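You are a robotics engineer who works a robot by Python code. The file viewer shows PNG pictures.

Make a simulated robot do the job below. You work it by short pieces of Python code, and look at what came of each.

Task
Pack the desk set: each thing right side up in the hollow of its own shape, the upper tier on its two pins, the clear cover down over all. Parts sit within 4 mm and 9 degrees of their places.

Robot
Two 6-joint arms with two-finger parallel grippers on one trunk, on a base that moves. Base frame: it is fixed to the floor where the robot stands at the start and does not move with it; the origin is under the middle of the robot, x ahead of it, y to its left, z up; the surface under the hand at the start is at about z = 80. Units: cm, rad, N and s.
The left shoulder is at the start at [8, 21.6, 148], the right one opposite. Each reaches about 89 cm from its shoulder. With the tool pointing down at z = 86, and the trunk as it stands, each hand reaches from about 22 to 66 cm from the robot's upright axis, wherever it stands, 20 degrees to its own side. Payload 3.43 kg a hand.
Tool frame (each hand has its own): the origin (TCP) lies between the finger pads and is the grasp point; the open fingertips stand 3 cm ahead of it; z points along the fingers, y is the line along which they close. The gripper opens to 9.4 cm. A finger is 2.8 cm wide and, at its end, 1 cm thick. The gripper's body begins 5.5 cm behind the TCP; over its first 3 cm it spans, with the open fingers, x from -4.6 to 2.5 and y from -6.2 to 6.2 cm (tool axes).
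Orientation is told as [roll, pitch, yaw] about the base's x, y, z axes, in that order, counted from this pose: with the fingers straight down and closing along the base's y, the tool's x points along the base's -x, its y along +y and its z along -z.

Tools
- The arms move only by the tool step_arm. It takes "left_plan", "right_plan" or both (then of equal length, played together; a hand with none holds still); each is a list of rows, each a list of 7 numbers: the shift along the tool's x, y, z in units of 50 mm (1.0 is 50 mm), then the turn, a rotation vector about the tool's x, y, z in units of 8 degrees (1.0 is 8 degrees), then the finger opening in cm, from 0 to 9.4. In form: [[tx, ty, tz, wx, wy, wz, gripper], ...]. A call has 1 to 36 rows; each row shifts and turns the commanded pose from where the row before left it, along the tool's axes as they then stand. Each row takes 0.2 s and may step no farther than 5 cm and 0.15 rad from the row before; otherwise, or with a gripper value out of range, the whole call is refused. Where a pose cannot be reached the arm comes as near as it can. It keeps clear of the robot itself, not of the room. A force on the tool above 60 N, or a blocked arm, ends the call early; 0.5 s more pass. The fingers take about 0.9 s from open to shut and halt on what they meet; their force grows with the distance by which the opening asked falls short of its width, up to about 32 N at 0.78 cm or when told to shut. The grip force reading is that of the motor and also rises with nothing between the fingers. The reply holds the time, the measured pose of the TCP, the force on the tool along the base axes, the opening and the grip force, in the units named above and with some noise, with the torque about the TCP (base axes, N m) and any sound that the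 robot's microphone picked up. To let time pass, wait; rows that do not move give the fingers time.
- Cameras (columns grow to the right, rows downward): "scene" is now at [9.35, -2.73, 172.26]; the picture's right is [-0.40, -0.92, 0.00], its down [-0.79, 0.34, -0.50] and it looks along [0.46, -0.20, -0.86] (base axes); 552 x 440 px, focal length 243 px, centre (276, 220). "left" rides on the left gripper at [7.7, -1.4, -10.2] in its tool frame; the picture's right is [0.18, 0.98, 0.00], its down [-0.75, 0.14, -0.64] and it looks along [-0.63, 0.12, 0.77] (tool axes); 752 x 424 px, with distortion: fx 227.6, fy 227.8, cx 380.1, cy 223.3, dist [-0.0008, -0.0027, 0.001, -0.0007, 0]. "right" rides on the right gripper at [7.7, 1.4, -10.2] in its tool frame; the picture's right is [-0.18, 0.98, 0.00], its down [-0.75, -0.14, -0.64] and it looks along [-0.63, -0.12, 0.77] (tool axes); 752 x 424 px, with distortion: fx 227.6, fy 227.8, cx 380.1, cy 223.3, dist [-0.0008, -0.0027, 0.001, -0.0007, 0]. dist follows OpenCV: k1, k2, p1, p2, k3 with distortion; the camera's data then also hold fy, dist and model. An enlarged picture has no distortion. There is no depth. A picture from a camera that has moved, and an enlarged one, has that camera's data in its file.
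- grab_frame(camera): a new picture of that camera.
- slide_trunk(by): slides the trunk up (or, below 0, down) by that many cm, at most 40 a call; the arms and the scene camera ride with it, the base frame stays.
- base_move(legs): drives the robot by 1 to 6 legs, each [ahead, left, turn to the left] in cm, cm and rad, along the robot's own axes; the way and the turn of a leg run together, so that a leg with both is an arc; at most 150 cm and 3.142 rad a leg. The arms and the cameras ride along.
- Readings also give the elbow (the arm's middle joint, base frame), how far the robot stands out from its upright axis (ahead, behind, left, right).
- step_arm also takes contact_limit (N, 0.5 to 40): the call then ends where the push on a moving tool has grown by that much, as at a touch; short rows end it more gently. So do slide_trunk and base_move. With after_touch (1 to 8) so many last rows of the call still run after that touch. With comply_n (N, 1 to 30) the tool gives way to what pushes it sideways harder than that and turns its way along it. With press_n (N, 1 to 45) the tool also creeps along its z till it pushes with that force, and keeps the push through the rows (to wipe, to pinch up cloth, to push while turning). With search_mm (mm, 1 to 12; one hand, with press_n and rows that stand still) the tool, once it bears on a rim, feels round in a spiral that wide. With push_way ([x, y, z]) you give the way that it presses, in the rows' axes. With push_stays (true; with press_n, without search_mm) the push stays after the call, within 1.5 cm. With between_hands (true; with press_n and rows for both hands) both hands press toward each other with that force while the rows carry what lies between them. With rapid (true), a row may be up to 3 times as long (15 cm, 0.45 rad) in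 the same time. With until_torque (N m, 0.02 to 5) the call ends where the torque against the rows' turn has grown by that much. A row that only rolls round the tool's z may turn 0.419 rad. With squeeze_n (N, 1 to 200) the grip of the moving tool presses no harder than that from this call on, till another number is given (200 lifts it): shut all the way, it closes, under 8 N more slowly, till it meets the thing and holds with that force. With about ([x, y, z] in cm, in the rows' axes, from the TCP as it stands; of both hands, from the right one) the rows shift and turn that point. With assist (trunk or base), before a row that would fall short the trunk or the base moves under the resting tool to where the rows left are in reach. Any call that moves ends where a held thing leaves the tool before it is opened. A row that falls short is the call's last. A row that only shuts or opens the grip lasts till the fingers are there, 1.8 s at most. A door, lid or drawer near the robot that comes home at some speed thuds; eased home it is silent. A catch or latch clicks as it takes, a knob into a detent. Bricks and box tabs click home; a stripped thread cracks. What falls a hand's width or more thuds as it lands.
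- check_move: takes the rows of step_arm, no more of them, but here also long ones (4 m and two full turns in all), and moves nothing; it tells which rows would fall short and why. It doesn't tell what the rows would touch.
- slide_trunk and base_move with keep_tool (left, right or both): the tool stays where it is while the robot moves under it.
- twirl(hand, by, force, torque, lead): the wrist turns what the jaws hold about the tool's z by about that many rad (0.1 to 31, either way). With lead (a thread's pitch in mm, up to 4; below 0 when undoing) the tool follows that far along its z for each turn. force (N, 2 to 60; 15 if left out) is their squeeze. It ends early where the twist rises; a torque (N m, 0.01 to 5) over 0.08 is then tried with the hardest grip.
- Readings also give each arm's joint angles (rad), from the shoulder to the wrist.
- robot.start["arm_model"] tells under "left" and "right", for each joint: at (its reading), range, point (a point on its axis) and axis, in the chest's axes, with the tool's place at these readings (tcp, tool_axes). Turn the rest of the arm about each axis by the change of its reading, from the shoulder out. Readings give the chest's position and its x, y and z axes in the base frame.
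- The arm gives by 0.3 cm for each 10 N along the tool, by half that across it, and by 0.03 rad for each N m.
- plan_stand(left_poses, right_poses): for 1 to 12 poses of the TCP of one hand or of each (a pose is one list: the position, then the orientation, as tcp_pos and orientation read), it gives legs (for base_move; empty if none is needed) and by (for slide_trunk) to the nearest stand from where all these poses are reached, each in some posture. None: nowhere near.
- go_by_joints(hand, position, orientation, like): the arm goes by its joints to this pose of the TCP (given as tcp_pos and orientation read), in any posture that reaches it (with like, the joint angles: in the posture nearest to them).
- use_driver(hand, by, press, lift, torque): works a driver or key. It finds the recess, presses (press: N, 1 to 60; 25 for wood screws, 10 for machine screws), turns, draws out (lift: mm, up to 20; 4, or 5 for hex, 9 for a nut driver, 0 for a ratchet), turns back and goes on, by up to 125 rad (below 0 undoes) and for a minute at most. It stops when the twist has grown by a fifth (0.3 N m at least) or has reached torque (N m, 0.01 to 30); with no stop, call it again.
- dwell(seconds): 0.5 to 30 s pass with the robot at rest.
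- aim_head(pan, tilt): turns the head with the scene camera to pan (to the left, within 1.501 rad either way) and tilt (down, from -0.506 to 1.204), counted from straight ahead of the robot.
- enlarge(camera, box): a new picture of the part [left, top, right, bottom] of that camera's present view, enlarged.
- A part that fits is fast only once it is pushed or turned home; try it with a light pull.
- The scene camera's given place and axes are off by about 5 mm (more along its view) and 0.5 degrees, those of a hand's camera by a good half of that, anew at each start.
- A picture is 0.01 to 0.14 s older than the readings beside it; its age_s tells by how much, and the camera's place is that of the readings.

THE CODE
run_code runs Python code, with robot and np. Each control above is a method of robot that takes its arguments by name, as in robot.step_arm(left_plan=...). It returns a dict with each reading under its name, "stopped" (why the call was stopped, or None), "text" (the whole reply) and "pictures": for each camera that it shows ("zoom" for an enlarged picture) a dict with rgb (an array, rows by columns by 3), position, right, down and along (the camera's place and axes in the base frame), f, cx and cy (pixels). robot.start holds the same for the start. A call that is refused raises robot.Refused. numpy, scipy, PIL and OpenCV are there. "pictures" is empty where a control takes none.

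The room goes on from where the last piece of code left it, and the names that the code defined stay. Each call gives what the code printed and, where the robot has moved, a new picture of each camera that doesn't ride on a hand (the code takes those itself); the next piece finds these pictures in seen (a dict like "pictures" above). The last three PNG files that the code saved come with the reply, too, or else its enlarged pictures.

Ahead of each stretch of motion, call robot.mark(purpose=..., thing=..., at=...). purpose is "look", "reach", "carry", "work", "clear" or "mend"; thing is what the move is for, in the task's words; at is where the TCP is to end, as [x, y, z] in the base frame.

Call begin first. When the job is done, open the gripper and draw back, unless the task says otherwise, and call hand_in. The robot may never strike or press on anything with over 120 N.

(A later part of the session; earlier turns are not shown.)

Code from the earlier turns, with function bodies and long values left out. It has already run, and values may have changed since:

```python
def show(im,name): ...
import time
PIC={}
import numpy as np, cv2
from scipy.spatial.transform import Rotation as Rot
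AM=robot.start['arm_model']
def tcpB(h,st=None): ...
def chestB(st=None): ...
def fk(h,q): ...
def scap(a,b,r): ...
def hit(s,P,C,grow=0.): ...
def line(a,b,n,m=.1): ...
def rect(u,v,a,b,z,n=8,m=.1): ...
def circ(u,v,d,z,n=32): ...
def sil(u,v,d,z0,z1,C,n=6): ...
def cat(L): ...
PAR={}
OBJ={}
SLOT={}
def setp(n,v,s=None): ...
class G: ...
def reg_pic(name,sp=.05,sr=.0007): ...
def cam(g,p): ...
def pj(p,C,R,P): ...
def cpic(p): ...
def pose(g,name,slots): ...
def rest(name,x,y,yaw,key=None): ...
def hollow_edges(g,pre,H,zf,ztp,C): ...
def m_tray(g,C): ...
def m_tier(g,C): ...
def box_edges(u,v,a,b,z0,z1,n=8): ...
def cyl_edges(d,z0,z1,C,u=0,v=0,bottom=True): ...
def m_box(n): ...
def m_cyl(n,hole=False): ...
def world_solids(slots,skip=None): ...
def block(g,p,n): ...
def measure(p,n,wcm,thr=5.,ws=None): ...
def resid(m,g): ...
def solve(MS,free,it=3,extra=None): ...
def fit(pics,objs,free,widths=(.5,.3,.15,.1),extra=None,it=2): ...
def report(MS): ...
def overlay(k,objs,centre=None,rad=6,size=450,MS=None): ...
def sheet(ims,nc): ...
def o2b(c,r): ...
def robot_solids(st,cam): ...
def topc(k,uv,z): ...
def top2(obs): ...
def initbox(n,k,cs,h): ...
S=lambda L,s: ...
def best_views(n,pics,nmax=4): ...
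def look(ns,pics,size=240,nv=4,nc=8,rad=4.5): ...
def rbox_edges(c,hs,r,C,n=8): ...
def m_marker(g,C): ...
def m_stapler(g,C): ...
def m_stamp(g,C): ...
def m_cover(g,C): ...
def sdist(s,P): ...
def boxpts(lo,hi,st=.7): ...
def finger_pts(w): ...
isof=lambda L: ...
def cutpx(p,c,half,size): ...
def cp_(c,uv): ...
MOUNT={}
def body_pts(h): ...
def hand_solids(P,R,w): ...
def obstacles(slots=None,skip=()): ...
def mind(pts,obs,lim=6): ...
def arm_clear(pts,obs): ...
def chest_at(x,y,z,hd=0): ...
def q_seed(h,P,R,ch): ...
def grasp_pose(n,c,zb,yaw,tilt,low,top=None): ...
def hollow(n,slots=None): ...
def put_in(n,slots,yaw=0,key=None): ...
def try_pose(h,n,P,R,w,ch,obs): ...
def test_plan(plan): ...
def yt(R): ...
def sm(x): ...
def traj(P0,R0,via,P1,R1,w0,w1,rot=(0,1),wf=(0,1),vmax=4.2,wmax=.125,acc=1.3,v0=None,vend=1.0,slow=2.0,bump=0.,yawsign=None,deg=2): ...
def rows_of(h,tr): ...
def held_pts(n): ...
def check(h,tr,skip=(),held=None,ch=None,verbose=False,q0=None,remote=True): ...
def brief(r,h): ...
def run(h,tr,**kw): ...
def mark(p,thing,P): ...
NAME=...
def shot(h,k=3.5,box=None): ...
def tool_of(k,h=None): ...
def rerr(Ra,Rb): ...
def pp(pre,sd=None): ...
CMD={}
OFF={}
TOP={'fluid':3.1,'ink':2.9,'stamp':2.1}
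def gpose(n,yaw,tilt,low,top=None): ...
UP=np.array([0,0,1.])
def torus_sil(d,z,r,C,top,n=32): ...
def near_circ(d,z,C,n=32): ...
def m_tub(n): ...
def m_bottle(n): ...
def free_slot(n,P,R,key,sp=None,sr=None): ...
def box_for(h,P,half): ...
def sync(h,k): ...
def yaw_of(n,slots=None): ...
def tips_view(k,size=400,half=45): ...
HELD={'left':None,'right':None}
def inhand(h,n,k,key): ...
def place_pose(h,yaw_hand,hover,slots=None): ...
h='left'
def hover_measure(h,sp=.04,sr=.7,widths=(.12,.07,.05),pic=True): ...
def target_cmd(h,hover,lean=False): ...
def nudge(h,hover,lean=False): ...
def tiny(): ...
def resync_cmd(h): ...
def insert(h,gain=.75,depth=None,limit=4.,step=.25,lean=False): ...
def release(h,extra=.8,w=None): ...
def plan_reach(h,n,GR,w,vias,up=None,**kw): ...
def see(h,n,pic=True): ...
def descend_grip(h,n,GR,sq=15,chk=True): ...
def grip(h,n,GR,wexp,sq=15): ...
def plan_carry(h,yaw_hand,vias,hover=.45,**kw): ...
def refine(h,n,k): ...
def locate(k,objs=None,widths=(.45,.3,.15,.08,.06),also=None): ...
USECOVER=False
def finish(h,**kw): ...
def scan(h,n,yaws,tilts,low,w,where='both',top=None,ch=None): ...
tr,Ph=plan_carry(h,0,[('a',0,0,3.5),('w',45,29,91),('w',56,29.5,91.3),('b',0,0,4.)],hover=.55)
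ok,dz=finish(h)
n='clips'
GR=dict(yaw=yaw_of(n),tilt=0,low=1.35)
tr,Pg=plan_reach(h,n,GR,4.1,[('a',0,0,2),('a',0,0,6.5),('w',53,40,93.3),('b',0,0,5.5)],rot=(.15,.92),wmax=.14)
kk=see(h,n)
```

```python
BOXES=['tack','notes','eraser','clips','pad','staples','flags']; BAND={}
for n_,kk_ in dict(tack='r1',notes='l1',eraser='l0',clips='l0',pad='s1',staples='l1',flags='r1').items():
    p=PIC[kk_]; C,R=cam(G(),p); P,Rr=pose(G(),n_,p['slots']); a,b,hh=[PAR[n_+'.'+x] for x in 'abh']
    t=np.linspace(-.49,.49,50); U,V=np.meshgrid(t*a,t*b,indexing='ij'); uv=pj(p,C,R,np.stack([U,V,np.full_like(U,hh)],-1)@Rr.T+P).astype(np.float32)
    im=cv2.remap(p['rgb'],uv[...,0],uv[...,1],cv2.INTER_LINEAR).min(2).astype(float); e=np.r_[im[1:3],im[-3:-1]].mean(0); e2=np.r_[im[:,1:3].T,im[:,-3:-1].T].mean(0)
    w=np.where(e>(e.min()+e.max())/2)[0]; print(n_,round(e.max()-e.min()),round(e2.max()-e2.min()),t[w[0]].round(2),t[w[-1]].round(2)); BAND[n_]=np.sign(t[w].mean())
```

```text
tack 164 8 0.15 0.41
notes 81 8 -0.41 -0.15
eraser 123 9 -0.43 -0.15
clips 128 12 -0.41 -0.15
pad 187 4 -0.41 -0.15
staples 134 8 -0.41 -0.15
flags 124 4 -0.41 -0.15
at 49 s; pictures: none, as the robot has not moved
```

```python
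setp('band.0',.14,.01);setp('band.1',.42,.01)
def m_box(n):
    def f(g,C):
        a,b,h=g(n+'.a'),g(n+'.b'),g(n+'.h'); E,S=box_edges(0,0,a,b,0,h)
        for i in(0,1): v=BAND[n]*b*g(f'band.{i}'); E.append(line((-a/2,v,h),(a/2,v,h),8,.06))
        P,T=cat(E); return P,T,np.ones(len(P),bool),[S]
    return f
for n_ in BOXES: OBJ[n_]=m_box(n_)
def seed_from_cmd(k,wt=.6):
    p=PIC[k]; h=p['cam']; Pc,Rc,_=p['cmd'][h]; Cm,Rm=MOUNT[h]; C=Pc+OFF[h]*.5+Rc@Cm
    d=(C-p['C0'])@p['R0']-np.array([PAR[f'cam.{h}.{i}'] for i in range(3)])
    if np.linalg.norm(d)<.7:
        for i in range(3): PAR[f'pic.{k}.{i}']=wt*d[i]
for i in range(6): PAR[f'pic.{kk}.{i}']=0
P,R=pose(G(),'clips',PIC['l18']['slots']); rest('clips',P[0],P[1],yaw_of('clips',PIC['l18']['slots']),SLOT['clips'][1])
seed_from_cmd(kk); locate(kk,widths=(.3,.2,.12,.08,.06))
show(overlay(kk,[m for m in SLOT if m!='cover'],None,size=1600),'a.png')
# global refit on bench things, tray and tier
def global_fit(pics,widths=(.07,.06)):
    for w in widths:
        MS=[]
        for k in pics:
            p=PIC[k]; ws=world_solids(p['slots'])
            for n,s in p['slots'].items():
                if s is None or s[0]!='rest': continue
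                m=measure(p,n,w,ws=ws)
                if m and m['nvis']>=10: MS.append(m)
        sd=solve(MS,lambda x:True,2)
    return MS,sd
t0=time.time(); MS,sd=global_fit(list(PIC)); print(time.time()-t0)
pp('cam.',sd);pp('zt',sd);pp('band');pp('tray@');pp('tier@');pp('tray.t');pp('tray.d');pp('tier.t');pp('tier.d')
print({n_:[round(PAR[n_+'.'+x],3) for x in 'abh'] for n_ in BOXES})
print(sorted([(round(float(np.median(abs(m['r']))),2),m['p']['name'],m['n']) for m in MS])[-12:])
for x in PIC:
    if 'cmd' in PIC[x] and x[0]!='s':
        hh=PIC[x]['cam']; P,R=tool_of(x); Pr,Rr=tcpB(hh,PIC[x]['st']); print(x,'act-read(tool)',np.round((P-Pr)@R,2),'act-cmd',np.round(P-PIC[x]['cmd'][hh][0],2),'rot',rerr(R,Rr)@R//.01*.01)
```

```text
l22:tray 42/43 1.25; l22:eraser 65/65 0.43; l22:clips 64/65 0.24; l22:washi 11/12 0.28
84.10040807723999
cam. {'left.0': '-0.144~0.072', 'left.1': '0.063~0.109', 'left.2': '0.691~0.096', 'left.3': '0.003~0.001', 'left.4': '0.001~0.001', 'left.5': '-0.003~0.001', 'right.0': '0.180~0.108', 'right.1': '-0.133~0.123', 'right.2': '-0.075~0.131', 'right.3': '0.001~0.001', 'right.4': '0.000~0.001', 'right.5': '0.002~0.001', 'scene.0': '0.054~0.105', 'scene.1': '-0.020~0.116', 'scene.2': '-0.627~0.139', 'scene.3': '-0.001~0.001', 'scene.4': '0.001~0.001', 'scene.5': '-0.000~0.001'}
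zt {'': '80.857~0.130'}
band {'.0': 0.139, '.1': 0.424}
tray@ {'0.x': 63.511, '0.y': 29.02, '0.yaw': -4.944}
tier@ {'0.x': 49.664, '0.y': -29.182, '0.yaw': -91.088}
tray.t {'': 0.491, 'ape.u': -8.502, 'ape.v': 0.002, 'ape.a': 5.345, 'ape.b': 0.0}
tray.d {'': 0.897}
tier.t {'': 0.385, 'ack.u': -8.505, 'ack.v': 6.435, 'ack.a': 4.064, 'ack.b': 4.075}
tier.d {'': 0.795}
{'tack': [np.float64(3.89), np.float64(3.884), np.float64(1.763)], 'notes': [np.float64(4.796), np.float64(4.78), np.float64(3.969)], 'eraser': [np.float64(3.991), np.float64(1.789), np.float64(1.763)], 'clips': [np.float64(4.4), np.float64(3.193), np.float64(2.752)], 'pad': [np.float64(6.986), np.float64(4.382), np.float64(2.168)], 'staples': [np.float64(4.988), np.float64(2.585), np.float64(1.77)], 'flags': [np.float64(5.785), np.float64(3.399), np.float64(1.762)]}
[(0.39, 'l9', 'flags'), (0.39, 'l9', 'tack'), (0.4, 'l17', 'rings'), (0.4, 'l6', 'flags'), (0.4, 'r7', 'flags'), (0.44, 'l16', 'staples'), (0.44, 'l17', 'staples'), (0.47, 'l13', 'notes'), (0.47, 'l15', 'notes'), (0.51, 'l6', 'tack'), (0.96, 'l22', 'tray'), (1.37, 's5', 'cover')]
l2 act-read(tool) [-0.24  0.09  0.25] act-cmd [-0.03 -0.08 -0.1 ] rot [0.08 0.06 0.11]
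l4 act-read(tool) [-0.24 -0.1   0.39] act-cmd [-0.   -0.1  -0.11] rot [0.07 0.05 0.11]
l6 act-read(tool) [-0.39  0.06  0.37] act-cmd [ 0.15 -0.12 -0.08] rot [-0.15 -0.04  0.04]
r7 act-read(tool) [-0.26 -0.08  0.19] act-cmd [ 0.14  0.06 -0.07] rot [0.09 0.02 0.07]
l9 act-read(tool) [-0.21 -0.03  0.21] act-cmd [ 0.23 -0.   -0.11] rot [-0.02 -0.13 -0.07]
l10 act-read(tool) [-0.37  0.04  0.27] act-cmd [ 0.16  0.18 -0.06] rot [-0.05 -0.02  0.02]
l11 act-read(tool) [-0.28 -0.02  0.38] act-cmd [ 0.05  0.12 -0.16] rot [-0.07  0.    0.  ]
l12 act-read(tool) [-0.28 -0.04  0.44] act-cmd [ 0.1   0.11 -0.2 ] rot [0.05 0.   0.01]
l13 act-read(tool) [-0.25  0.02  0.35] act-cmd [ 0.06  0.13 -0.12] rot [-0.06  0.03 -0.01]
l14 act-read(tool) [-0.25  0.    0.28] act-cmd [ 0.03  0.11 -0.29] rot [-0.1  -0.01  0.12]
l15 act-read(tool) [-0.3  -0.01  0.33] act-cmd [ 0.09 -0.07 -0.21] rot [ 0.07 -0.13 -0.05]
l16 act-read(tool) [-0.27  0.    0.32] act-cmd [ 0.04  0.04 -0.31] rot [ 0.01 -0.14  0.07]
l17 act-read(tool) [-0.19  0.13  0.29] act-cmd [ 0.03  0.1  -0.18] rot [ 0.04 -0.01  0.03]
l18 act-read(tool) [-0.19  0.03  0.31] act-cmd [ 0.15  0.17 -0.26] rot [-0.04 -0.02  0.03]
l19 act-read(tool) [-0.17 -0.08  0.42] act-cmd [ 0.09  0.13 -0.18] rot [-0.04 -0.01 -0.02]
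l20 act-read(tool) [-0.2   0.05  0.44] act-cmd [ 0.07  0.09 -0.19] rot [-0.04 -0.01  0.04]
l21 act-read(tool) [-0.26  0.03  0.42] act-cmd [ 0.07  0.05 -0.13] rot [-0.04  0.01  0.04]
l22 act-read(tool) [-0.26  0.08  0.26] act-cmd [-0.19  0.19 -0.01] rot [-0.07 -0.11 -0.08]
at 49 s; pictures: a.png
```

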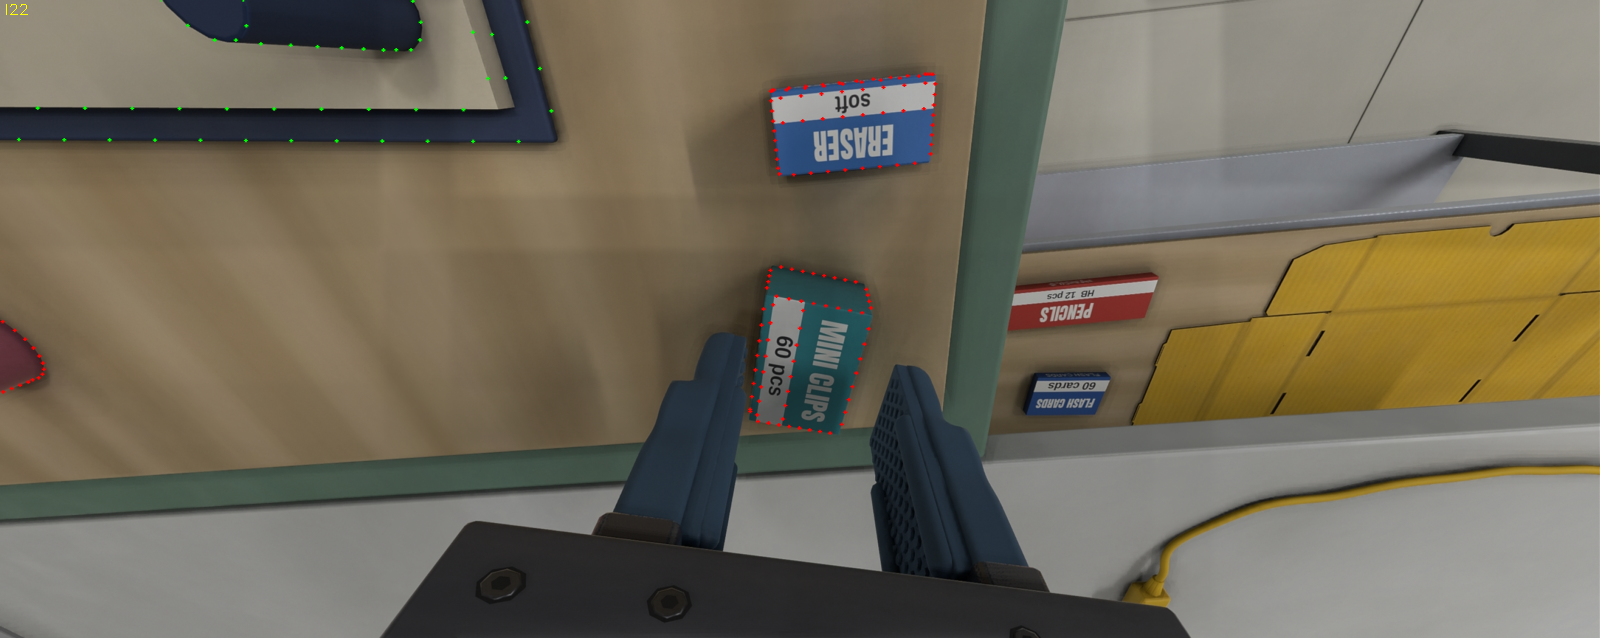

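```python
DELTA={'left':np.array([-.25,0,.33]),'right':np.array([-.25,0,.25])}
def rows_of(h,tr):
    P,R,_=CMD[h]; P=P-R@DELTA[h]; rows=[]
    for p,r,w in tr:
        p=p-r@DELTA[h]
        rows.append([float(x) for x in np.r_[R.T@(p-P)/5,Rot.from_matrix(R.T@r).as_rotvec()/np.radians(8),w]]); P,R=p,r
    return rows
P,R,w=CMD['left']; CMD['left']=(P+R@DELTA['left']+[-.2,.08,.11],R,w)
P,R,w=CMD['right']; CMD['right']=(tool_of('r7')[0],R,w); OFF['right']=np.zeros(3)
_shot=shot
def shot(h,k=3.5,box=None):
    name=_shot(h,k,box)
    if h!='scene': seed_from_cmd(name)
    return name
def locate(k,objs=None,widths=(.3,.2,.12,.08,.06),also=None):
    p=PIC[k]; objs=[n for n in (objs or p['slots']) if p['slots'][n] is not None and p['slots'][n][0]!='in' and (n!='cover' or USECOVER)]
    MS,sd=fit([k],objs,lambda n:n.startswith(f'pic.{k}.') or (also is not None and also(n)),widths)
    report(MS); return MS,sd
sync(h,kk)
GR['yaw']=yaw_of(n); kk=grip(h,n,GR,3.2); refine(h,n,kk)
tr,Ph=plan_carry(h,-5,[('a',0,0,2),('a',0,0,5.5),('w',54,46,91.5),('w',57,39,91.5),('b',0,0,4),('b',0,0,1.5)],hover=.5,wmax=.14,rot=(.08,.8))
check(h,tr,held=HELD[h],verbose=True); tiny()
```

```text
actual [42.17 48.03 87.7 ] [7.439e+01 5.000e-02] act-cmd [-0.062 -0.133  0.208] [ 0.01 -0.18  0.08]
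4 rows; ik -0.0 -@0 | mg 0.45 j5@0 | ext 13.3 -@3 | fing 1.35 table@3 | body 6 -@0 | arm 16.4 tray@3 | other 24 -@0
t=50.9 stopped=None tcp=[42.4  47.74 85.31] cmd=[42.44 47.99 85.  ] yt=[ 7.431e+01 -6.000e-02] F=[-0.6, -0.1, 0.7] w=3.13 g=12.1 chest=147.99
   ["left joints allow a turn about the tool's z of: [3.316, -2.618]"]
l23:tray 36/37 1.19; l23:eraser 65/65 0.51
l23:clips 43/44 0.28
 moved by [0.115 0.001 0.   ] [0.   0.   0.08]
actual [42.48 47.92 85.03] [ 7.434e+01 -7.000e-02] act-cmd [ 0.033 -0.066  0.031] [-0.09 -0.06  0.15]
 in tool [ 0.054 -0.031  4.173] yaw rel -0.07
l19:clips 57/57 0.31; l22:clips 66/67 0.24; l23:clips 43/44 0.26
{'clips.a': 4.401, 'clips.b': 3.193, 'clips.h': 2.753}
 in tool [ 0.054 -0.031  4.173]
0 [42.5 47.9 85.7] [74.  0.] 3.1 ik=-0.0- mg=0.49j5 ext=13.6- fing=1.87table body=6- arm=16.9tray other=24- held=0.69table
1 [42.5 47.9 86.9] [74.  0.] 3.1 ik=-0.0- mg=0.46j5 ext=14.5- fing=3.01table body=6- arm=17.8tray other=24- held=1.83table
2 [42.5 47.9 88.8] [73. -0.] 3.1 ik=-0.0- mg=0.4j5 ext=16.0- fing=4.88erase body=6- arm=19.5tray other=24- held=3.48erase
3 [43.4 47.8 90. ] [70. -0.] 3.1 ik=-0.0- mg=0.36j5 ext=16.5- fing=5.78erase body=6- arm=20.2tray other=24- held=4.3erase
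4 [45.  47.5 90.6] [64. -0.] 3.1 ik=-0.0- mg=0.34j5 ext=16.4- fing=6- body=6- arm=20.2tray other=24- held=4.94erase
5 [46.6 47.2 90.9] [57. -0.] 3.1 ik=-0.0- mg=0.34j5 ext=16.0- fing=6- body=6- arm=20.0tray other=24- held=5.57erase
6 [48.1 47.  91. ] [50. -0.] 3.1 ik=-0.0- mg=0.34j5 ext=15.6- fing=5.37tray body=6- arm=19.8tray other=24- held=5.84tray
7 [49.4 46.7 91.1] [42. -0.] 3.1 ik=-0.0- mg=0.34j5 ext=15.1- fing=4.79tray body=6- arm=19.7tray other=24- held=5.18tray
8 [50.7 46.3 91.2] [35. -0.] 3.1 ik=-0.0- mg=0.34j5 ext=14.7- fing=4.32tray body=6- arm=19.5tray other=24- held=4.61tray
9 [52.  45.8 91.3] [28. -0.] 3.1 ik=-0.0- mg=0.34j5 ext=14.3- fing=3.93tray body=6- arm=19.5tray other=24- held=4.09tray
10 [53.2 45.2 91.4] [20. -0.] 3.1 ik=-0.0- mg=0.34j5 ext=14.0- fing=3.6tray body=6- arm=19.4tray other=24- held=3.6tray
11 [54.3 44.2 91.5] [13. -0.] 3.1 ik=-0.0- mg=0.34j5 ext=13.8- fing=3.33tray body=6- arm=19.4tray other=24- held=3.08tray
12 [55.3 42.9 91.5] [ 6. -0.] 3.1 ik=-0.0- mg=0.34j5 ext=13.8- fing=3.1tray body=6- arm=19.3tray other=24- held=2.49tray
13 [56.1 41.1 91.5] [-1. -0.] 3.1 ik=-0.0- mg=0.34j5 ext=14.1- fing=3.14tray body=6- arm=19.2tray other=24- held=2.01tray
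14 [56.6 38.7 91.4] [-5. -0.] 3.1 ik=-0.0- mg=0.33j5 ext=14.6- fing=3.69tray body=6- arm=19.2tray other=24- held=2.35tray
15 [56.  36.7 90.9] [-5. -0.] 3.1 ik=-0.0- mg=0.34j5 ext=15.3- fing=2.95tray body=6- arm=18.9tray other=24- held=1.88tray
16 [55.7 36.1 89.5] [-5. -0.] 3.1 ik=-0.0- mg=0.38j5 ext=14.7- fing=2.49tray body=6- arm=17.6tray other=24- held=1.7tray
17 [55.7 36.1 88.5] [-5. -0.] 3.1 ik=-0.0- mg=0.41j5 ext=14.0- fing=2.49tray body=6- arm=16.6tray other=24- held=1.7tray
18 [55.7 36.1 87.6] [-5. -0.] 3.1 ik=-0.0- mg=0.44j5 ext=13.3- fing=2.35tray body=6- arm=15.7tray other=24- held=1.18tray
19 [55.7 36.1 86.9] [-5. -0.] 3.1 ik=-0.0- mg=0.46j5 ext=12.8- fing=1.69tray body=5.77tray arm=15.1tray other=24- held=0.52tray
20 rows; ik -0.0 -@0 | mg 0.33 j5@14 | ext 12.8 -@19 | fing 1.69 tray@19 | body 5.77 tray@19 | arm 15.1 tray@19 | other 24 -@0 | held 0.52 tray@19
  held: [0.69, 1.83, 3.48, 4.3, 4.94, 5.57, 5.84, 5.18, 4.61, 4.09, 3.6, 3.08, 2.49, 2.01, 2.35, 1.88, 1.7, 1.7, 1.18, 0.52]
   every row is in reach
at 51 s; pictures: scene, t.png
```

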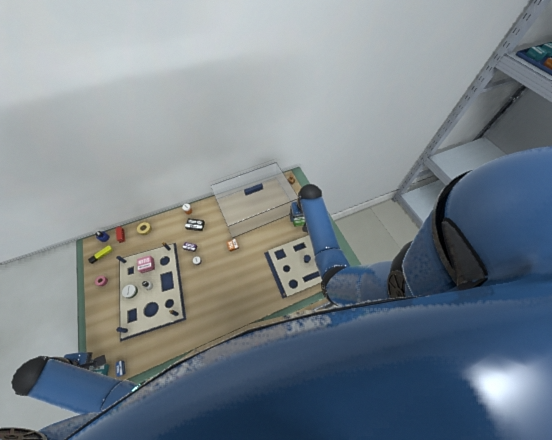

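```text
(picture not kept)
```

```python
tr,Ph=plan_carry(h,-5,[('a',0,0,2),('a',0,0,8),('b',0,0,7.),('b',0,0,3)],hover=.5,wmax=.14,rot=(.08,.8))
check(h,tr,held=HELD[h],remote=False)
mark('carry',NAME[n],Ph-UP*1.4); r=run(h,tr+[tr[-1]]); kk=hover_measure(h)
```

```text
20 rows; ik -0.0 -@0 | mg 0.25 j5@8 | ext 12.8 -@19 | fing 1.69 tray@19 | body 5.77 tray@19 | arm 15.1 tray@19 | other 24 -@0 | held 0.52 tray@19
  held: [0.69, 1.82, 3.53, 4.88, 5.7, 6, 6, 5.22, 4.12, 3.19, 2.61, 2.55, 2.53, 2.35, 2.14, 1.76, 1.7, 1.7, 1.18, 0.52]
t=55.2 stopped=None tcp=[55.33 36.06 87.43] cmd=[55.64 36.19 86.91] yt=[-4.81  0.  ] F=[0.0, -0.7, 0.0] w=3.13 g=11.8 chest=148.0
   ["left joints allow a turn about the tool's z of: [2.443, -3.491]"]
l24:tray 225/231 0.24; l24:rings 23/23 0.24
 held resid 0.67 -> l24:clips 50/52 0.35
 slip(tool) [ 0.013 -0.016 -0.008] [ 0.2424702   0.49112502 -0.07074189]
actual [55.69 36.17 87.05] [-4.88  0.15] act-cmd [ 0.054 -0.024  0.14 ] [ 0.05 -0.22 -0.  ]
 clips bottom - hollow floor [ 0.043 -0.009  1.532] above rim 0.636 yaw err 0.07 lean [0.29 0.16]
at 55 s; pictures: scene, a.png
```

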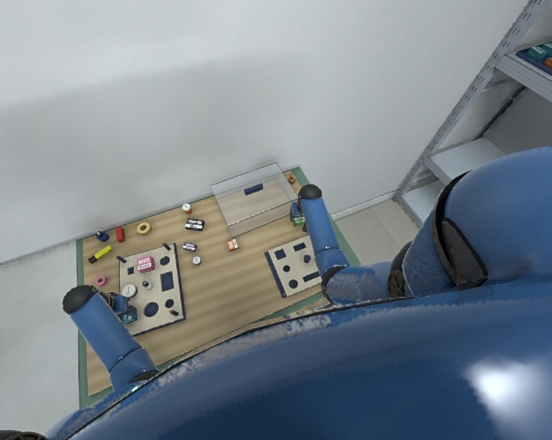

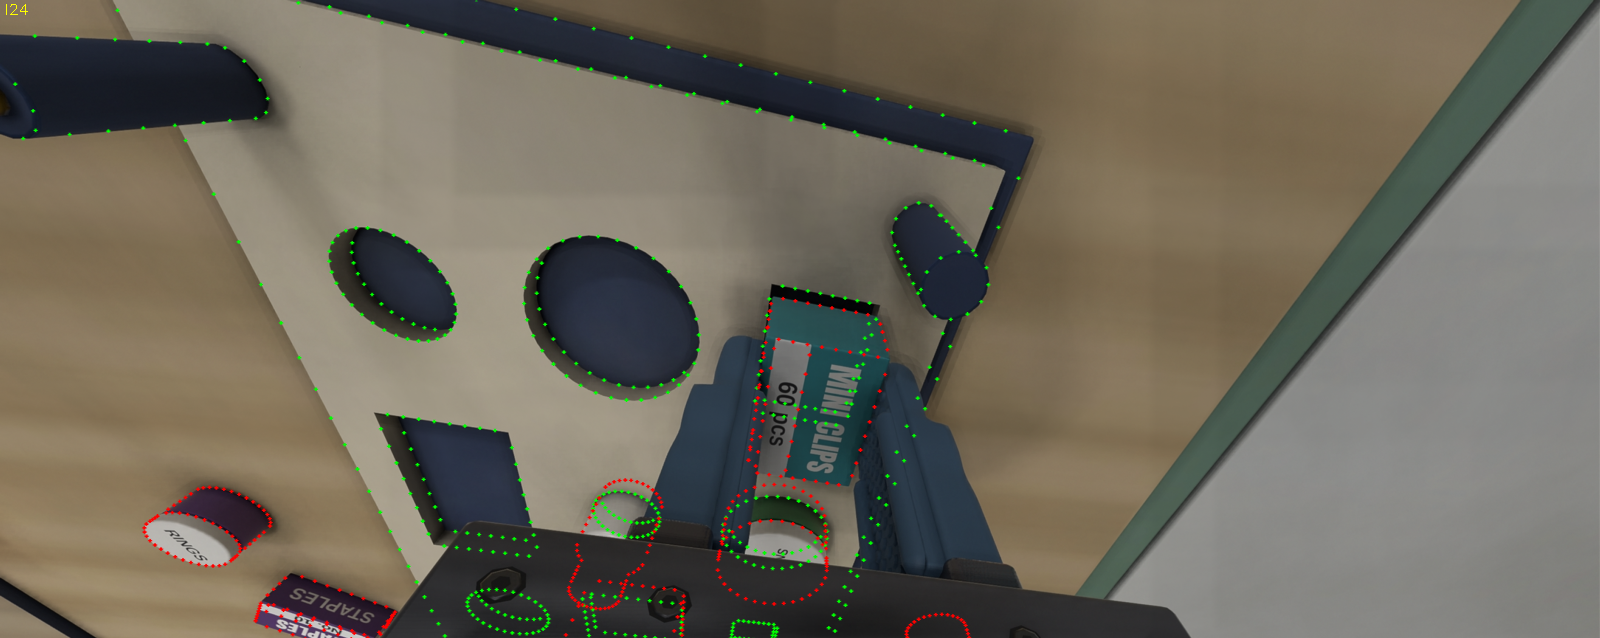

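```python
ok,dz=finish(h); assert ok
release(h,.7)
TOP['ink']=None; TOP['fluid']=3.1
def test_plan(plan):
    sl=dict(SLOT)
    for n,h,ch,y1,y2,tilt,low,w in plan:
        c,Rr=pose(G(),n,sl); P,R=grasp_pose(n,c,c[2],y1,tilt,low,TOP.get(n)); ch1,ch2=ch if isinstance(ch,list) else (ch,ch)
        print(f'{n:8s}{h[0]} pick ',try_pose(h,n,P,R,w+.9,ch1,obstacles(sl)))
        par,c2,_=hollow(n,sl); P2,R2=grasp_pose(n,c2,c2[2],y2,tilt,low,TOP.get(n))
        put_in(n,sl,0,n+'@tmp')
        print(f'          place',try_pose(h,n,P2,R2,w+.6,ch2,obstacles(sl)))
A=chest_at(14,-2,148); A2=chest_at(14,-2,125); Bq=chest_at(14,6.5,125); Bh=chest_at(14,6.5,139)
plan=[('flags','right',A,-13.3,-1.1,13,.9,5.8),('tack','right',A,-1.4,-1.1,13,.9,3.9),('rings','right',A,35,35,17,.9,2.9),
('stamp','right',[A2,Bq],27.7,-4.9,31,1.05,2.2),('pad','right',Bq,59.4,-4.9,15,1,4.4),('glue','right',Bq,15,-30,27,2.2,3.2),('staples','right',Bq,-36,-1.1,20,.8,5),
('eraser','left',[A,Bq],0,-91.1,24,.8,1.8),('washi','left',Bq,20,-65,12,.9,3.5),('marker','left',Bq,-68.5,-91.1,3,.9,2.2),
('ink','left',Bq,13,0,27,3.15,2.2),('stapler','left',Bq,-1.1,-91.1,21,1.1,2.2),('tape','left',[Bq,Bh],0,-80,10,1.,5.2)]
test_plan(plan)
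```

```text
t=56.9 stopped=None tcp=[55.33 36.2  85.79] cmd=[55.61 36.2  85.4 ] yt=[-4.81  0.  ] F=[0.5, -0.2, -0.3] w=3.13 g=12.5 chest=148.0
   ["left joints allow a turn about the tool's z of: [2.443, -3.491]"]
l25:tray 196/202 0.28; l25:rings 29/29 0.27
 held resid 0.35 -> l25:clips 32/44 0.23
 slip(tool) [ 0.002 -0.006 -0.008] [ 0.11490112  0.17087325 -0.00025685]
actual [55.62 36.18 85.58] [-4.86  0.08] act-cmd [ 0.012 -0.017  0.175] [ 0.04 -0.15  0.08]
 clips bottom - hollow floor [-0.039 -0.002  0.072] above rim -0.824 yaw err 0.08 lean [0.53 0.26]
t=57.7 stopped=None tcp=[55.36 36.21 85.77] cmd=[55.61 36.2  85.4 ] yt=[-4.81  0.  ] F=[0.2, -0.5, -0.2] w=3.84 g=0.0 chest=148.0
   ["left joints allow a turn about the tool's z of: [2.443, -3.491]"]
flags   r pick  OK  ext 59.7 mg 0.80(j5) fing (2.71, 'cover') body (1.38, 'cover') arm (10.9, 'cover')
          place OK  ext 53.5 mg 0.72(j5) fing (4.18, 'tier') body (5.85, 'tier') arm (15.5, 'tier')
tack    r pick  OK  ext 62.2 mg 0.83(j5) fing (2.14, 'cover') body (0.83, 'cover') arm (10.0, 'cover')
          place OK  ext 51.9 mg 0.74(j5) fing (4.77, 'tier') body (5.86, 'tier') arm (15.6, 'tier')
rings   r pick  OK  ext 65.8 mg 0.74(j3) fing (2.08, 'staples') body (6, '-') arm (14.5, 'cover')
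          place OK  ext 48.6 mg 0.78(j3) fing (1.46, 'tack') body (4.92, 'tier') arm (14.8, 'tier')
stamp   r pick  OK  ext 64.8 mg 0.68(j5) fing (1.79, 'cover') body (0.99, 'cover') arm (7.3, 'cover')
          place OK  ext 67.8 mg 0.46(j3) fing (0.55, 'notes') body (3.6, 'fluid') arm (11.4, 'tray')
pad     r pick  OK  ext 63.7 mg 0.44(j5) fing (3.03, 'glue') body (1.02, 'cover') arm (7.4, 'cover')
          place OK  ext 55.6 mg 0.18(j5) fing (0.84, 'fluid') body (2.4, 'tray') arm (8.5, 'tray')
glue    r pick  OK  ext 66.3 mg 0.69(j3) fing (2.69, 'wall') body (3.16, 'wall') arm (9.0, 'wall')
          place NO  ext 53.4 mg 0.00(j6) fing (-0.11, 'tray') body (2.47, 'tray') arm (7.7, 'table')
staples r pick  OK  ext 58.9 mg 0.24(j5) fing (1.8, 'tray') body (2.46, 'tray') arm (10.7, 'table')
          place OK  ext 36.4 mg 0.12(j5) fing (1.19, 'flags') body (4.6, 'tier') arm (6.0, 'table')
eraser  l pick  OK  ext 50.5 mg 0.71(j0) fing (6, '-') body (6, '-') arm (16.2, 'eraser')
          place OK  ext 66.7 mg 0.64(j3) fing (1.77, 'flags') body (4.77, 'tier') arm (13.0, 'tier')
washi   l pick  OK  ext 53.1 mg 0.18(j5) fing (4.49, 'ltable') body (5.56, 'stamp') arm (4.7, 'tray')
          place OK  ext 52.4 mg 0.16(j5) fing (1.38, 'rings') body (6, '-') arm (7.7, 'table')
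marker  l pick  OK  ext 67.6 mg 0.46(j5) fing (2.48, 'ink') body (5.08, 'ink') arm (6.5, 'wall')
          place OK  ext 62.9 mg 0.25(j5) fing (1.6, 'tier') body (5.62, 'tier') arm (15.1, 'table')
ink     l pick  OK  ext 64.6 mg 0.74(j5) fing (2.15, 'wall') body (2.58, 'wall') arm (8.3, 'wall')
          place OK  ext 44.1 mg 0.28(j5) fing (1.17, 'notes') body (5.74, 'fluid') arm (3.7, 'tray')
stapler l pick  OK  ext 64.4 mg 0.64(j5) fing (3.65, 'tape') body (2.67, 'tray') arm (8.2, 'wall')
          place OK  ext 64.7 mg 0.63(j5) fing (2.48, 'eraser') body (5.4, 'tier') arm (14.4, 'tier')
tape    l pick  OK  ext 66.6 mg 0.55(j5) fing (5.47, 'wall') body (3.79, 'wall') arm (4.9, 'wall')
          place OK  ext 46.8 mg 0.23(j5) fing (2.37, 'fluid') body (4.71, 'tray') arm (13.2, 'tray')
at 58 s; pictures: scene, a.png
```

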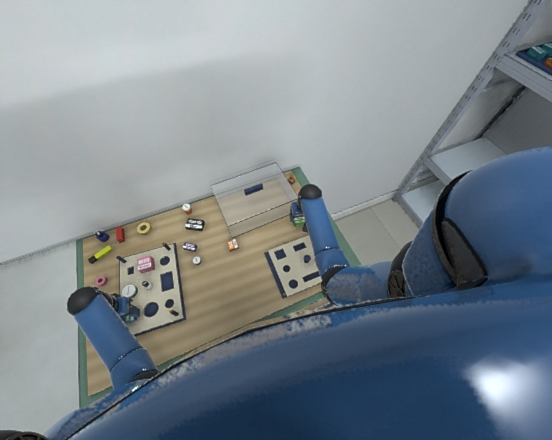

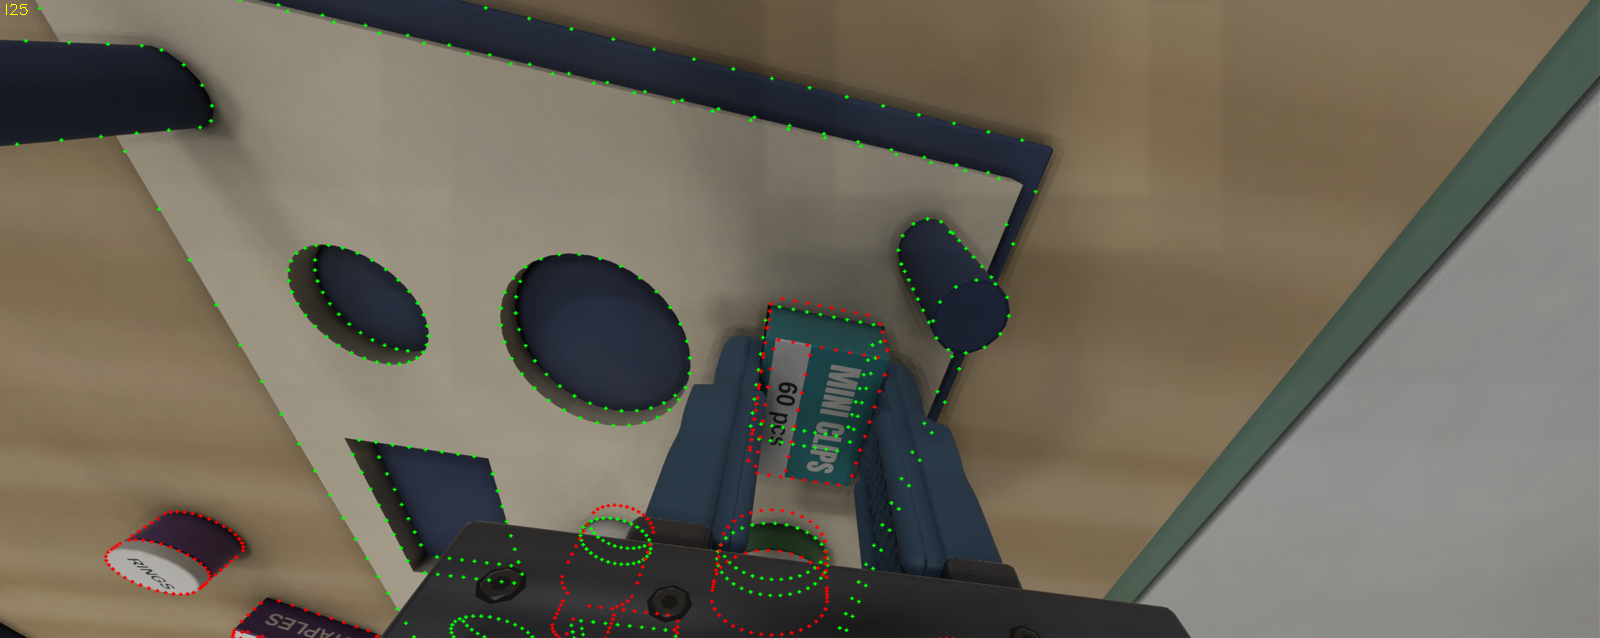

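```python
def q_seed(h,P,R,ch):
    cp,cR=ch; w=cR.T@(P-R[:,2]*20.5-cp)-np.array(AM[h]['point'][1]); az=np.arctan2(w[1],w[0]); y=-(cR.T@R)[:,0]; yaw=np.arctan2(y[1],y[0]); d=(yaw-az+np.pi)%(2*np.pi)-np.pi
    s=1 if h=='left' else -1
    return np.array([s*az,.7,0,1.1,0,-1.7,s*d])
n='eraser'; GR=dict(yaw=yaw_of(n),tilt=24,low=.72)
tr,Pg=plan_reach(h,n,GR,2.8,[('a',0,0,2),('a',0,0,7.5),('b',0,0,7.)],rot=(.15,.9))
check(h,tr,verbose=True); tiny()
```

```text
0 [55.6 36.2 86.3] [-5. -0.] 3.8 ik=-0.0- mg=0.48j5 ext=12.4- fing=0.45clips body=5.16tray arm=14.4tray other=24-
1 [55.6 36.2 88.3] [-5. -0.] 3.8 ik=-0.0- mg=0.42j5 ext=13.8- fing=1.27clips body=6- arm=16.4tray other=24-
2 [55.6 36.2 90.6] [-5.  0.] 3.8 ik=-0.0- mg=0.35j5 ext=15.6- fing=2.55tray body=6- arm=18.7tray other=24-
3 [54.4 36.6 92.2] [-5.  2.] 3.8 ik=-0.0- mg=0.32j5 ext=17.5- fing=2.61tray body=6- arm=19.9tray other=24-
4 [52.  37.5 93. ] [-4.  5.] 3.6 ik=-0.0- mg=0.33j5 ext=20.0- fing=3.08tray body=6- arm=20.6tray other=24-
5 [49.3 38.4 93.4] [-3. 10.] 3.3 ik=-0.0- mg=0.39j5 ext=22.2- fing=3.88tray body=6- arm=21.2tray other=24-
6 [46.7 39.3 93.6] [-2. 15.] 3.1 ik=-0.0- mg=0.45j5 ext=23.7- fing=4.66tray body=6- arm=22.1tray other=24-
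7 [44.  40.3 93.2] [-1. 20.] 2.8 ik=-0.0- mg=0.51j5 ext=24.3- fing=5.86tray body=6- arm=23.0tray other=24-
8 [41.5 41.2 91.7] [-0. 23.] 2.8 ik=-0.0- mg=0.56j5 ext=23.4- fing=5.74erase body=6- arm=22.4erase other=24-
9 [40.4 41.6 89.5] [-0. 24.] 2.8 ik=-0.0- mg=0.62j5 ext=21.5- fing=3.57erase body=6- arm=20.4erase other=24-
10 [40.1 41.7 87.8] [-0. 24.] 2.8 ik=-0.0- mg=0.66j5 ext=20.1- fing=1.95erase body=6- arm=18.9erase other=24-
11 [40.1 41.7 87. ] [-0. 24.] 2.8 ik=-0.0- mg=0.68j5 ext=19.5- fing=1.28erase body=6- arm=18.1erase other=24-
12 rows; ik -0.0 -@0 | mg 0.32 j5@3 | ext 12.4 -@0 | fing 0.45 clips@0 | body 5.16 tray@0 | arm 14.4 tray@0 | other 24 -@0
   left hand would fall short: row 8, 9, 10, 11, 12 (row 8: the arm would meet the robot's body; short by 2.2 cm and 0.07 rad; no clear posture reaches the last pose from here; it does with the base -10.0 cm ahead and 0.0 to the left; it does with the tool turned by [-0.227, 0.087, -0.105] rad about the base axes; with assist the robot looks for a place from which the rows are in reach)
at 58 s; pictures: scene, t.png
```

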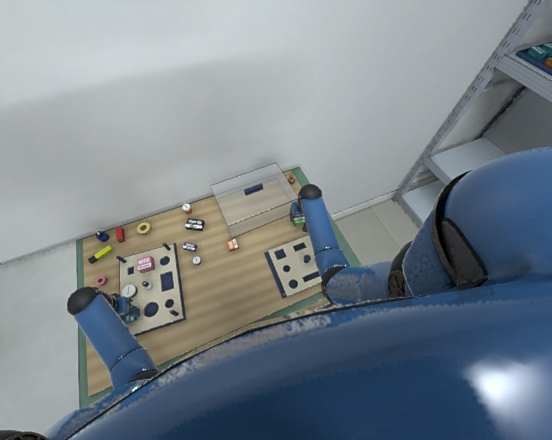

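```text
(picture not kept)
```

```python
def feas(h,tr): 
    t=robot.check_move(**{h+'_plan':rows_of(h,tr)[:36]})['text']; return t[:170]
for t in(20,17,14,10,5,0):
    GR=dict(yaw=yaw_of(n),tilt=t,low=.72)
    tr,Pg=plan_reach(h,n,GR,2.8,[('a',0,0,2),('a',0,0,7.5),('b',3,2,6.)],rot=(.15,.9)); tr+=[(Pg,tr[-1][1],2.8)]
    q=check(h,tr,remote=False); ch=chestB(); print(t,feas(h,tr),np.round(q,2),np.round((fk(h,q)[2][3]),1))
tiny()
```

```text
13 rows; ik -0.0 -@0 | mg 0.32 j5@3 | ext 12.3 -@0 | fing 0.45 clips@0 | body 5.1 tray@0 | arm 14.4 tray@0 | other 24 -@0
20 left hand would fall short: row 9, 10, 11, 12 (row 9: the arm would meet the robot's body; short by 1.6 cm and 0.035 rad; no clear posture reaches the last pose from here [ 1.1  -0.27  0.    1.71  0.32 -1.29 -1.17] [  5.2  16.1 -35.9]
12 rows; ik -0.0 -@0 | mg 0.31 j5@3 | ext 12.4 -@0 | fing 0.45 clips@0 | body 5.19 tray@0 | arm 14.5 tray@0 | other 24 -@0
17 left hand would fall short: row 9, 10, 11 (row 9: the arm would meet the robot's body; short by 2.6 cm and 0.017 rad; the last pose is in reach with the trunk moved by -2 [ 1.06 -0.26  0.    1.71  0.27 -1.32 -1.12] [  5.2  16.5 -36. ]
12 rows; ik -0.0 -@0 | mg 0.31 j5@3 | ext 12.4 -@0 | fing 0.45 clips@0 | body 5.16 tray@0 | arm 14.4 tray@0 | other 24 -@0
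14 left hand would fall short: row 9, 10, 11 (row 9: the arm would meet the robot's body; short by 1.5 cm and 0.0 rad; the last pose is in reach with the trunk moved by -20. [ 1.02 -0.25  0.    1.71  0.21 -1.34 -1.07] [  5.2  17.  -36. ]
12 rows; ik -0.0 -@0 | mg 0.3 j5@4 | ext 12.4 -@0 | fing 0.45 clips@0 | body 5.14 tray@0 | arm 14.4 tray@0 | other 24 -@0
10 left hand would fall short: row 10, 11 (row 10: the arm would meet the robot's body; short by 1.3 cm and 0.0 rad; the last pose is in reach with the trunk moved by -15.0  [ 0.97 -0.23  0.    1.7   0.15 -1.38 -1.  ] [  5.4  17.8 -36.1]
12 rows; ik -0.0 -@0 | mg 0.29 j5@4 | ext 12.4 -@0 | fing 0.45 clips@0 | body 5.12 tray@0 | arm 14.4 tray@0 | other 24 -@0
5 every row is in reach [ 0.92 -0.2   0.    1.68  0.07 -1.43 -0.93] [  5.8  18.8 -36.2]
12 rows; ik -0.0 -@0 | mg 0.27 j5@4 | ext 12.3 -@0 | fing 0.45 clips@0 | body 5.11 tray@0 | arm 14.4 tray@0 | other 24 -@0
0 every row is in reach [ 0.86 -0.16  0.    1.65 -0.   -1.48 -0.87] [  6.5  19.8 -36.3]
at 58 s; pictures: scene, t.png
```

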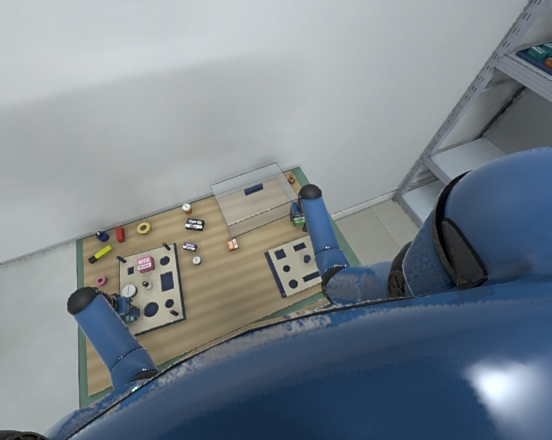

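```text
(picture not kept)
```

```python
A=chest_at(14,-2,148); A2=chest_at(14,-2,126); Bq=chest_at(14,6,122); Bh=chest_at(14,6,138)
plan=[('flags','right',A,-13.3,-1.1,13,.9,5.8),('tack','right',A,-1.4,-1.1,13,.9,3.9),('rings','right',A,35,35,17,.9,2.9),
('eraser','left',[A,A2],0,-91.1,4,.9,1.8),('staples','left',A2,-126,-91.1,10,.85,2.6),('washi','left',A2,20,-65,16,.85,3.5),('stapler','left',A2,-1.1,-91.1,22,1.1,2.2),
('marker','left',Bq,-68.5,-91.1,6,.9,2.2),('ink','left',Bq,13,0,27,3.15,2.2),('tape','left',[Bq,Bh],0,-80,10,1.,5.2),
('stamp','right',Bq,27.7,-4.9,33,1.05,2.2),('pad','right',Bq,59.4,-4.9,18,1,4.4),('glue','right',Bq,18,20,27,2.2,3.2)]
test_plan(plan)
GR=dict(yaw=yaw_of(n),tilt=4,low=.9)
tr,Pg=plan_reach(h,n,GR,2.8,[('a',0,0,2),('a',0,0,7.5),('b',1.5,0,7.)],rot=(.15,.9)); check(h,tr)
```

```text
flags   r pick  OK  ext 59.7 mg 0.80(j5) fing (2.71, 'cover') body (1.38, 'cover') arm (10.9, 'cover')
          place OK  ext 53.5 mg 0.72(j5) fing (4.18, 'tier') body (5.85, 'tier') arm (15.5, 'tier')
tack    r pick  OK  ext 62.2 mg 0.83(j5) fing (2.14, 'cover') body (0.83, 'cover') arm (10.0, 'cover')
          place OK  ext 51.9 mg 0.74(j5) fing (4.77, 'tier') body (5.86, 'tier') arm (15.6, 'tier')
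rings   r pick  OK  ext 65.8 mg 0.74(j3) fing (2.08, 'staples') body (6, '-') arm (14.5, 'cover')
          place OK  ext 48.6 mg 0.78(j3) fing (1.46, 'tack') body (4.92, 'tier') arm (14.8, 'tier')
eraser  l pick  OK  ext 51.1 mg 0.57(j5) fing (6, '-') body (6, '-') arm (15.9, 'tray')
          place OK  ext 65.4 mg 0.38(j5) fing (1.88, 'flags') body (6, '-') arm (14.7, 'tier')
staples l pick  OK  ext 58.0 mg 0.00(j5) fing (4.27, 'pad') body (3.18, 'tray') arm (4.7, 'tray')
          place OK  ext 60.1 mg 0.27(j5) fing (1.45, 'tier') body (5.61, 'tier') arm (12.8, 'table')
washi   l pick  OK  ext 55.4 mg 0.32(j5) fing (4.5, 'ltable') body (5.93, 'tray') arm (6.8, 'tray')
          place OK  ext 44.7 mg 0.15(j5) fing (1.36, 'rings') body (6, '-') arm (6.4, 'table')
stapler l pick  OK  ext 66.2 mg 0.70(j3) fing (1.77, 'ink') body (2.46, 'tray') arm (8.5, 'wall')
          place OK  ext 57.3 mg 0.43(j5) fing (2.47, 'eraser') body (5.29, 'tier') arm (10.5, 'table')
marker  l pick  OK  ext 66.8 mg 0.35(j5) fing (2.51, 'ink') body (5.35, 'ink') arm (6.9, 'wall')
          place OK  ext 60.6 mg 0.17(j5) fing (1.61, 'tier') body (5.64, 'tier') arm (11.2, 'table')
ink     l pick  OK  ext 63.9 mg 0.66(j5) fing (2.15, 'wall') body (2.58, 'wall') arm (8.3, 'wall')
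          place OK  ext 42.8 mg 0.19(j5) fing (1.17, 'notes') body (5.74, 'fluid') arm (1.2, 'table')
tape    l pick  OK  ext 65.8 mg 0.46(j5) fing (5.47, 'wall') body (3.79, 'wall') arm (4.9, 'wall')
          place OK  ext 46.1 mg 0.19(j5) fing (2.37, 'fluid') body (4.71, 'tray') arm (13.1, 'tray')
stamp   r pick  OK  ext 66.9 mg 0.61(j3) fing (1.81, 'cover') body (1.1, 'cover') arm (7.2, 'cover')
          place OK  ext 67.0 mg 0.59(j3) fing (0.54, 'notes') body (3.35, 'clips') arm (9.2, 'tray')
pad     r pick  OK  ext 62.3 mg 0.38(j5) fing (3.07, 'glue') body (0.5, 'cover') arm (6.0, 'cover')
          place OK  ext 54.4 mg 0.13(j5) fing (0.85, 'fluid') body (1.78, 'tray') arm (6.2, 'table')
glue    r pick  OK  ext 65.5 mg 0.75(j5) fing (2.56, 'wall') body (2.93, 'wall') arm (8.3, 'cover')
          place OK  ext 45.6 mg 0.18(j5) fing (1.37, 'tape') body (1.78, 'tray') arm (2.8, 'table')
11 rows; ik -0.0 -@0 | mg 0.27 j5@4 | ext 12.4 -@0 | fing 0.45 clips@0 | body 5.12 tray@0 | arm 14.4 tray@0 | other 24 -@0
   every row is in reach
at 58 s; pictures: scene
```

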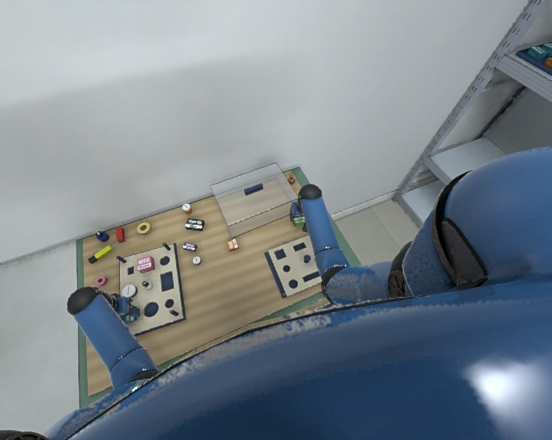

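```python
GRE=GR; mark('reach',NAME[n],Pg); r=run(h,tr)
h='right'; n='flags'; kk=see(h,n)
```

```text
t=60.3 stopped=None tcp=[40.17 41.55 87.04] cmd=[40.52 41.69 86.62] yt=[-0.13  4.13] F=[0.2, 0.4, 0.0] w=2.76 g=0.1 chest=148.0
   ["left joints allow a turn about the tool's z of: [2.094, -3.84]"]
r26:tier 38/43 0.82
r26:flags 64/64 0.76
 flags vs before [-0.056 -0.06   0.   ] [ 0.    0.   -0.05]
actual [ 66.58 -34.77  87.49] [-13.4   12.85] act-cmd [ 0.009 -0.062 -0.127] [-0.2   0.2  -0.06]
at 60 s; pictures: scene, a.png
```

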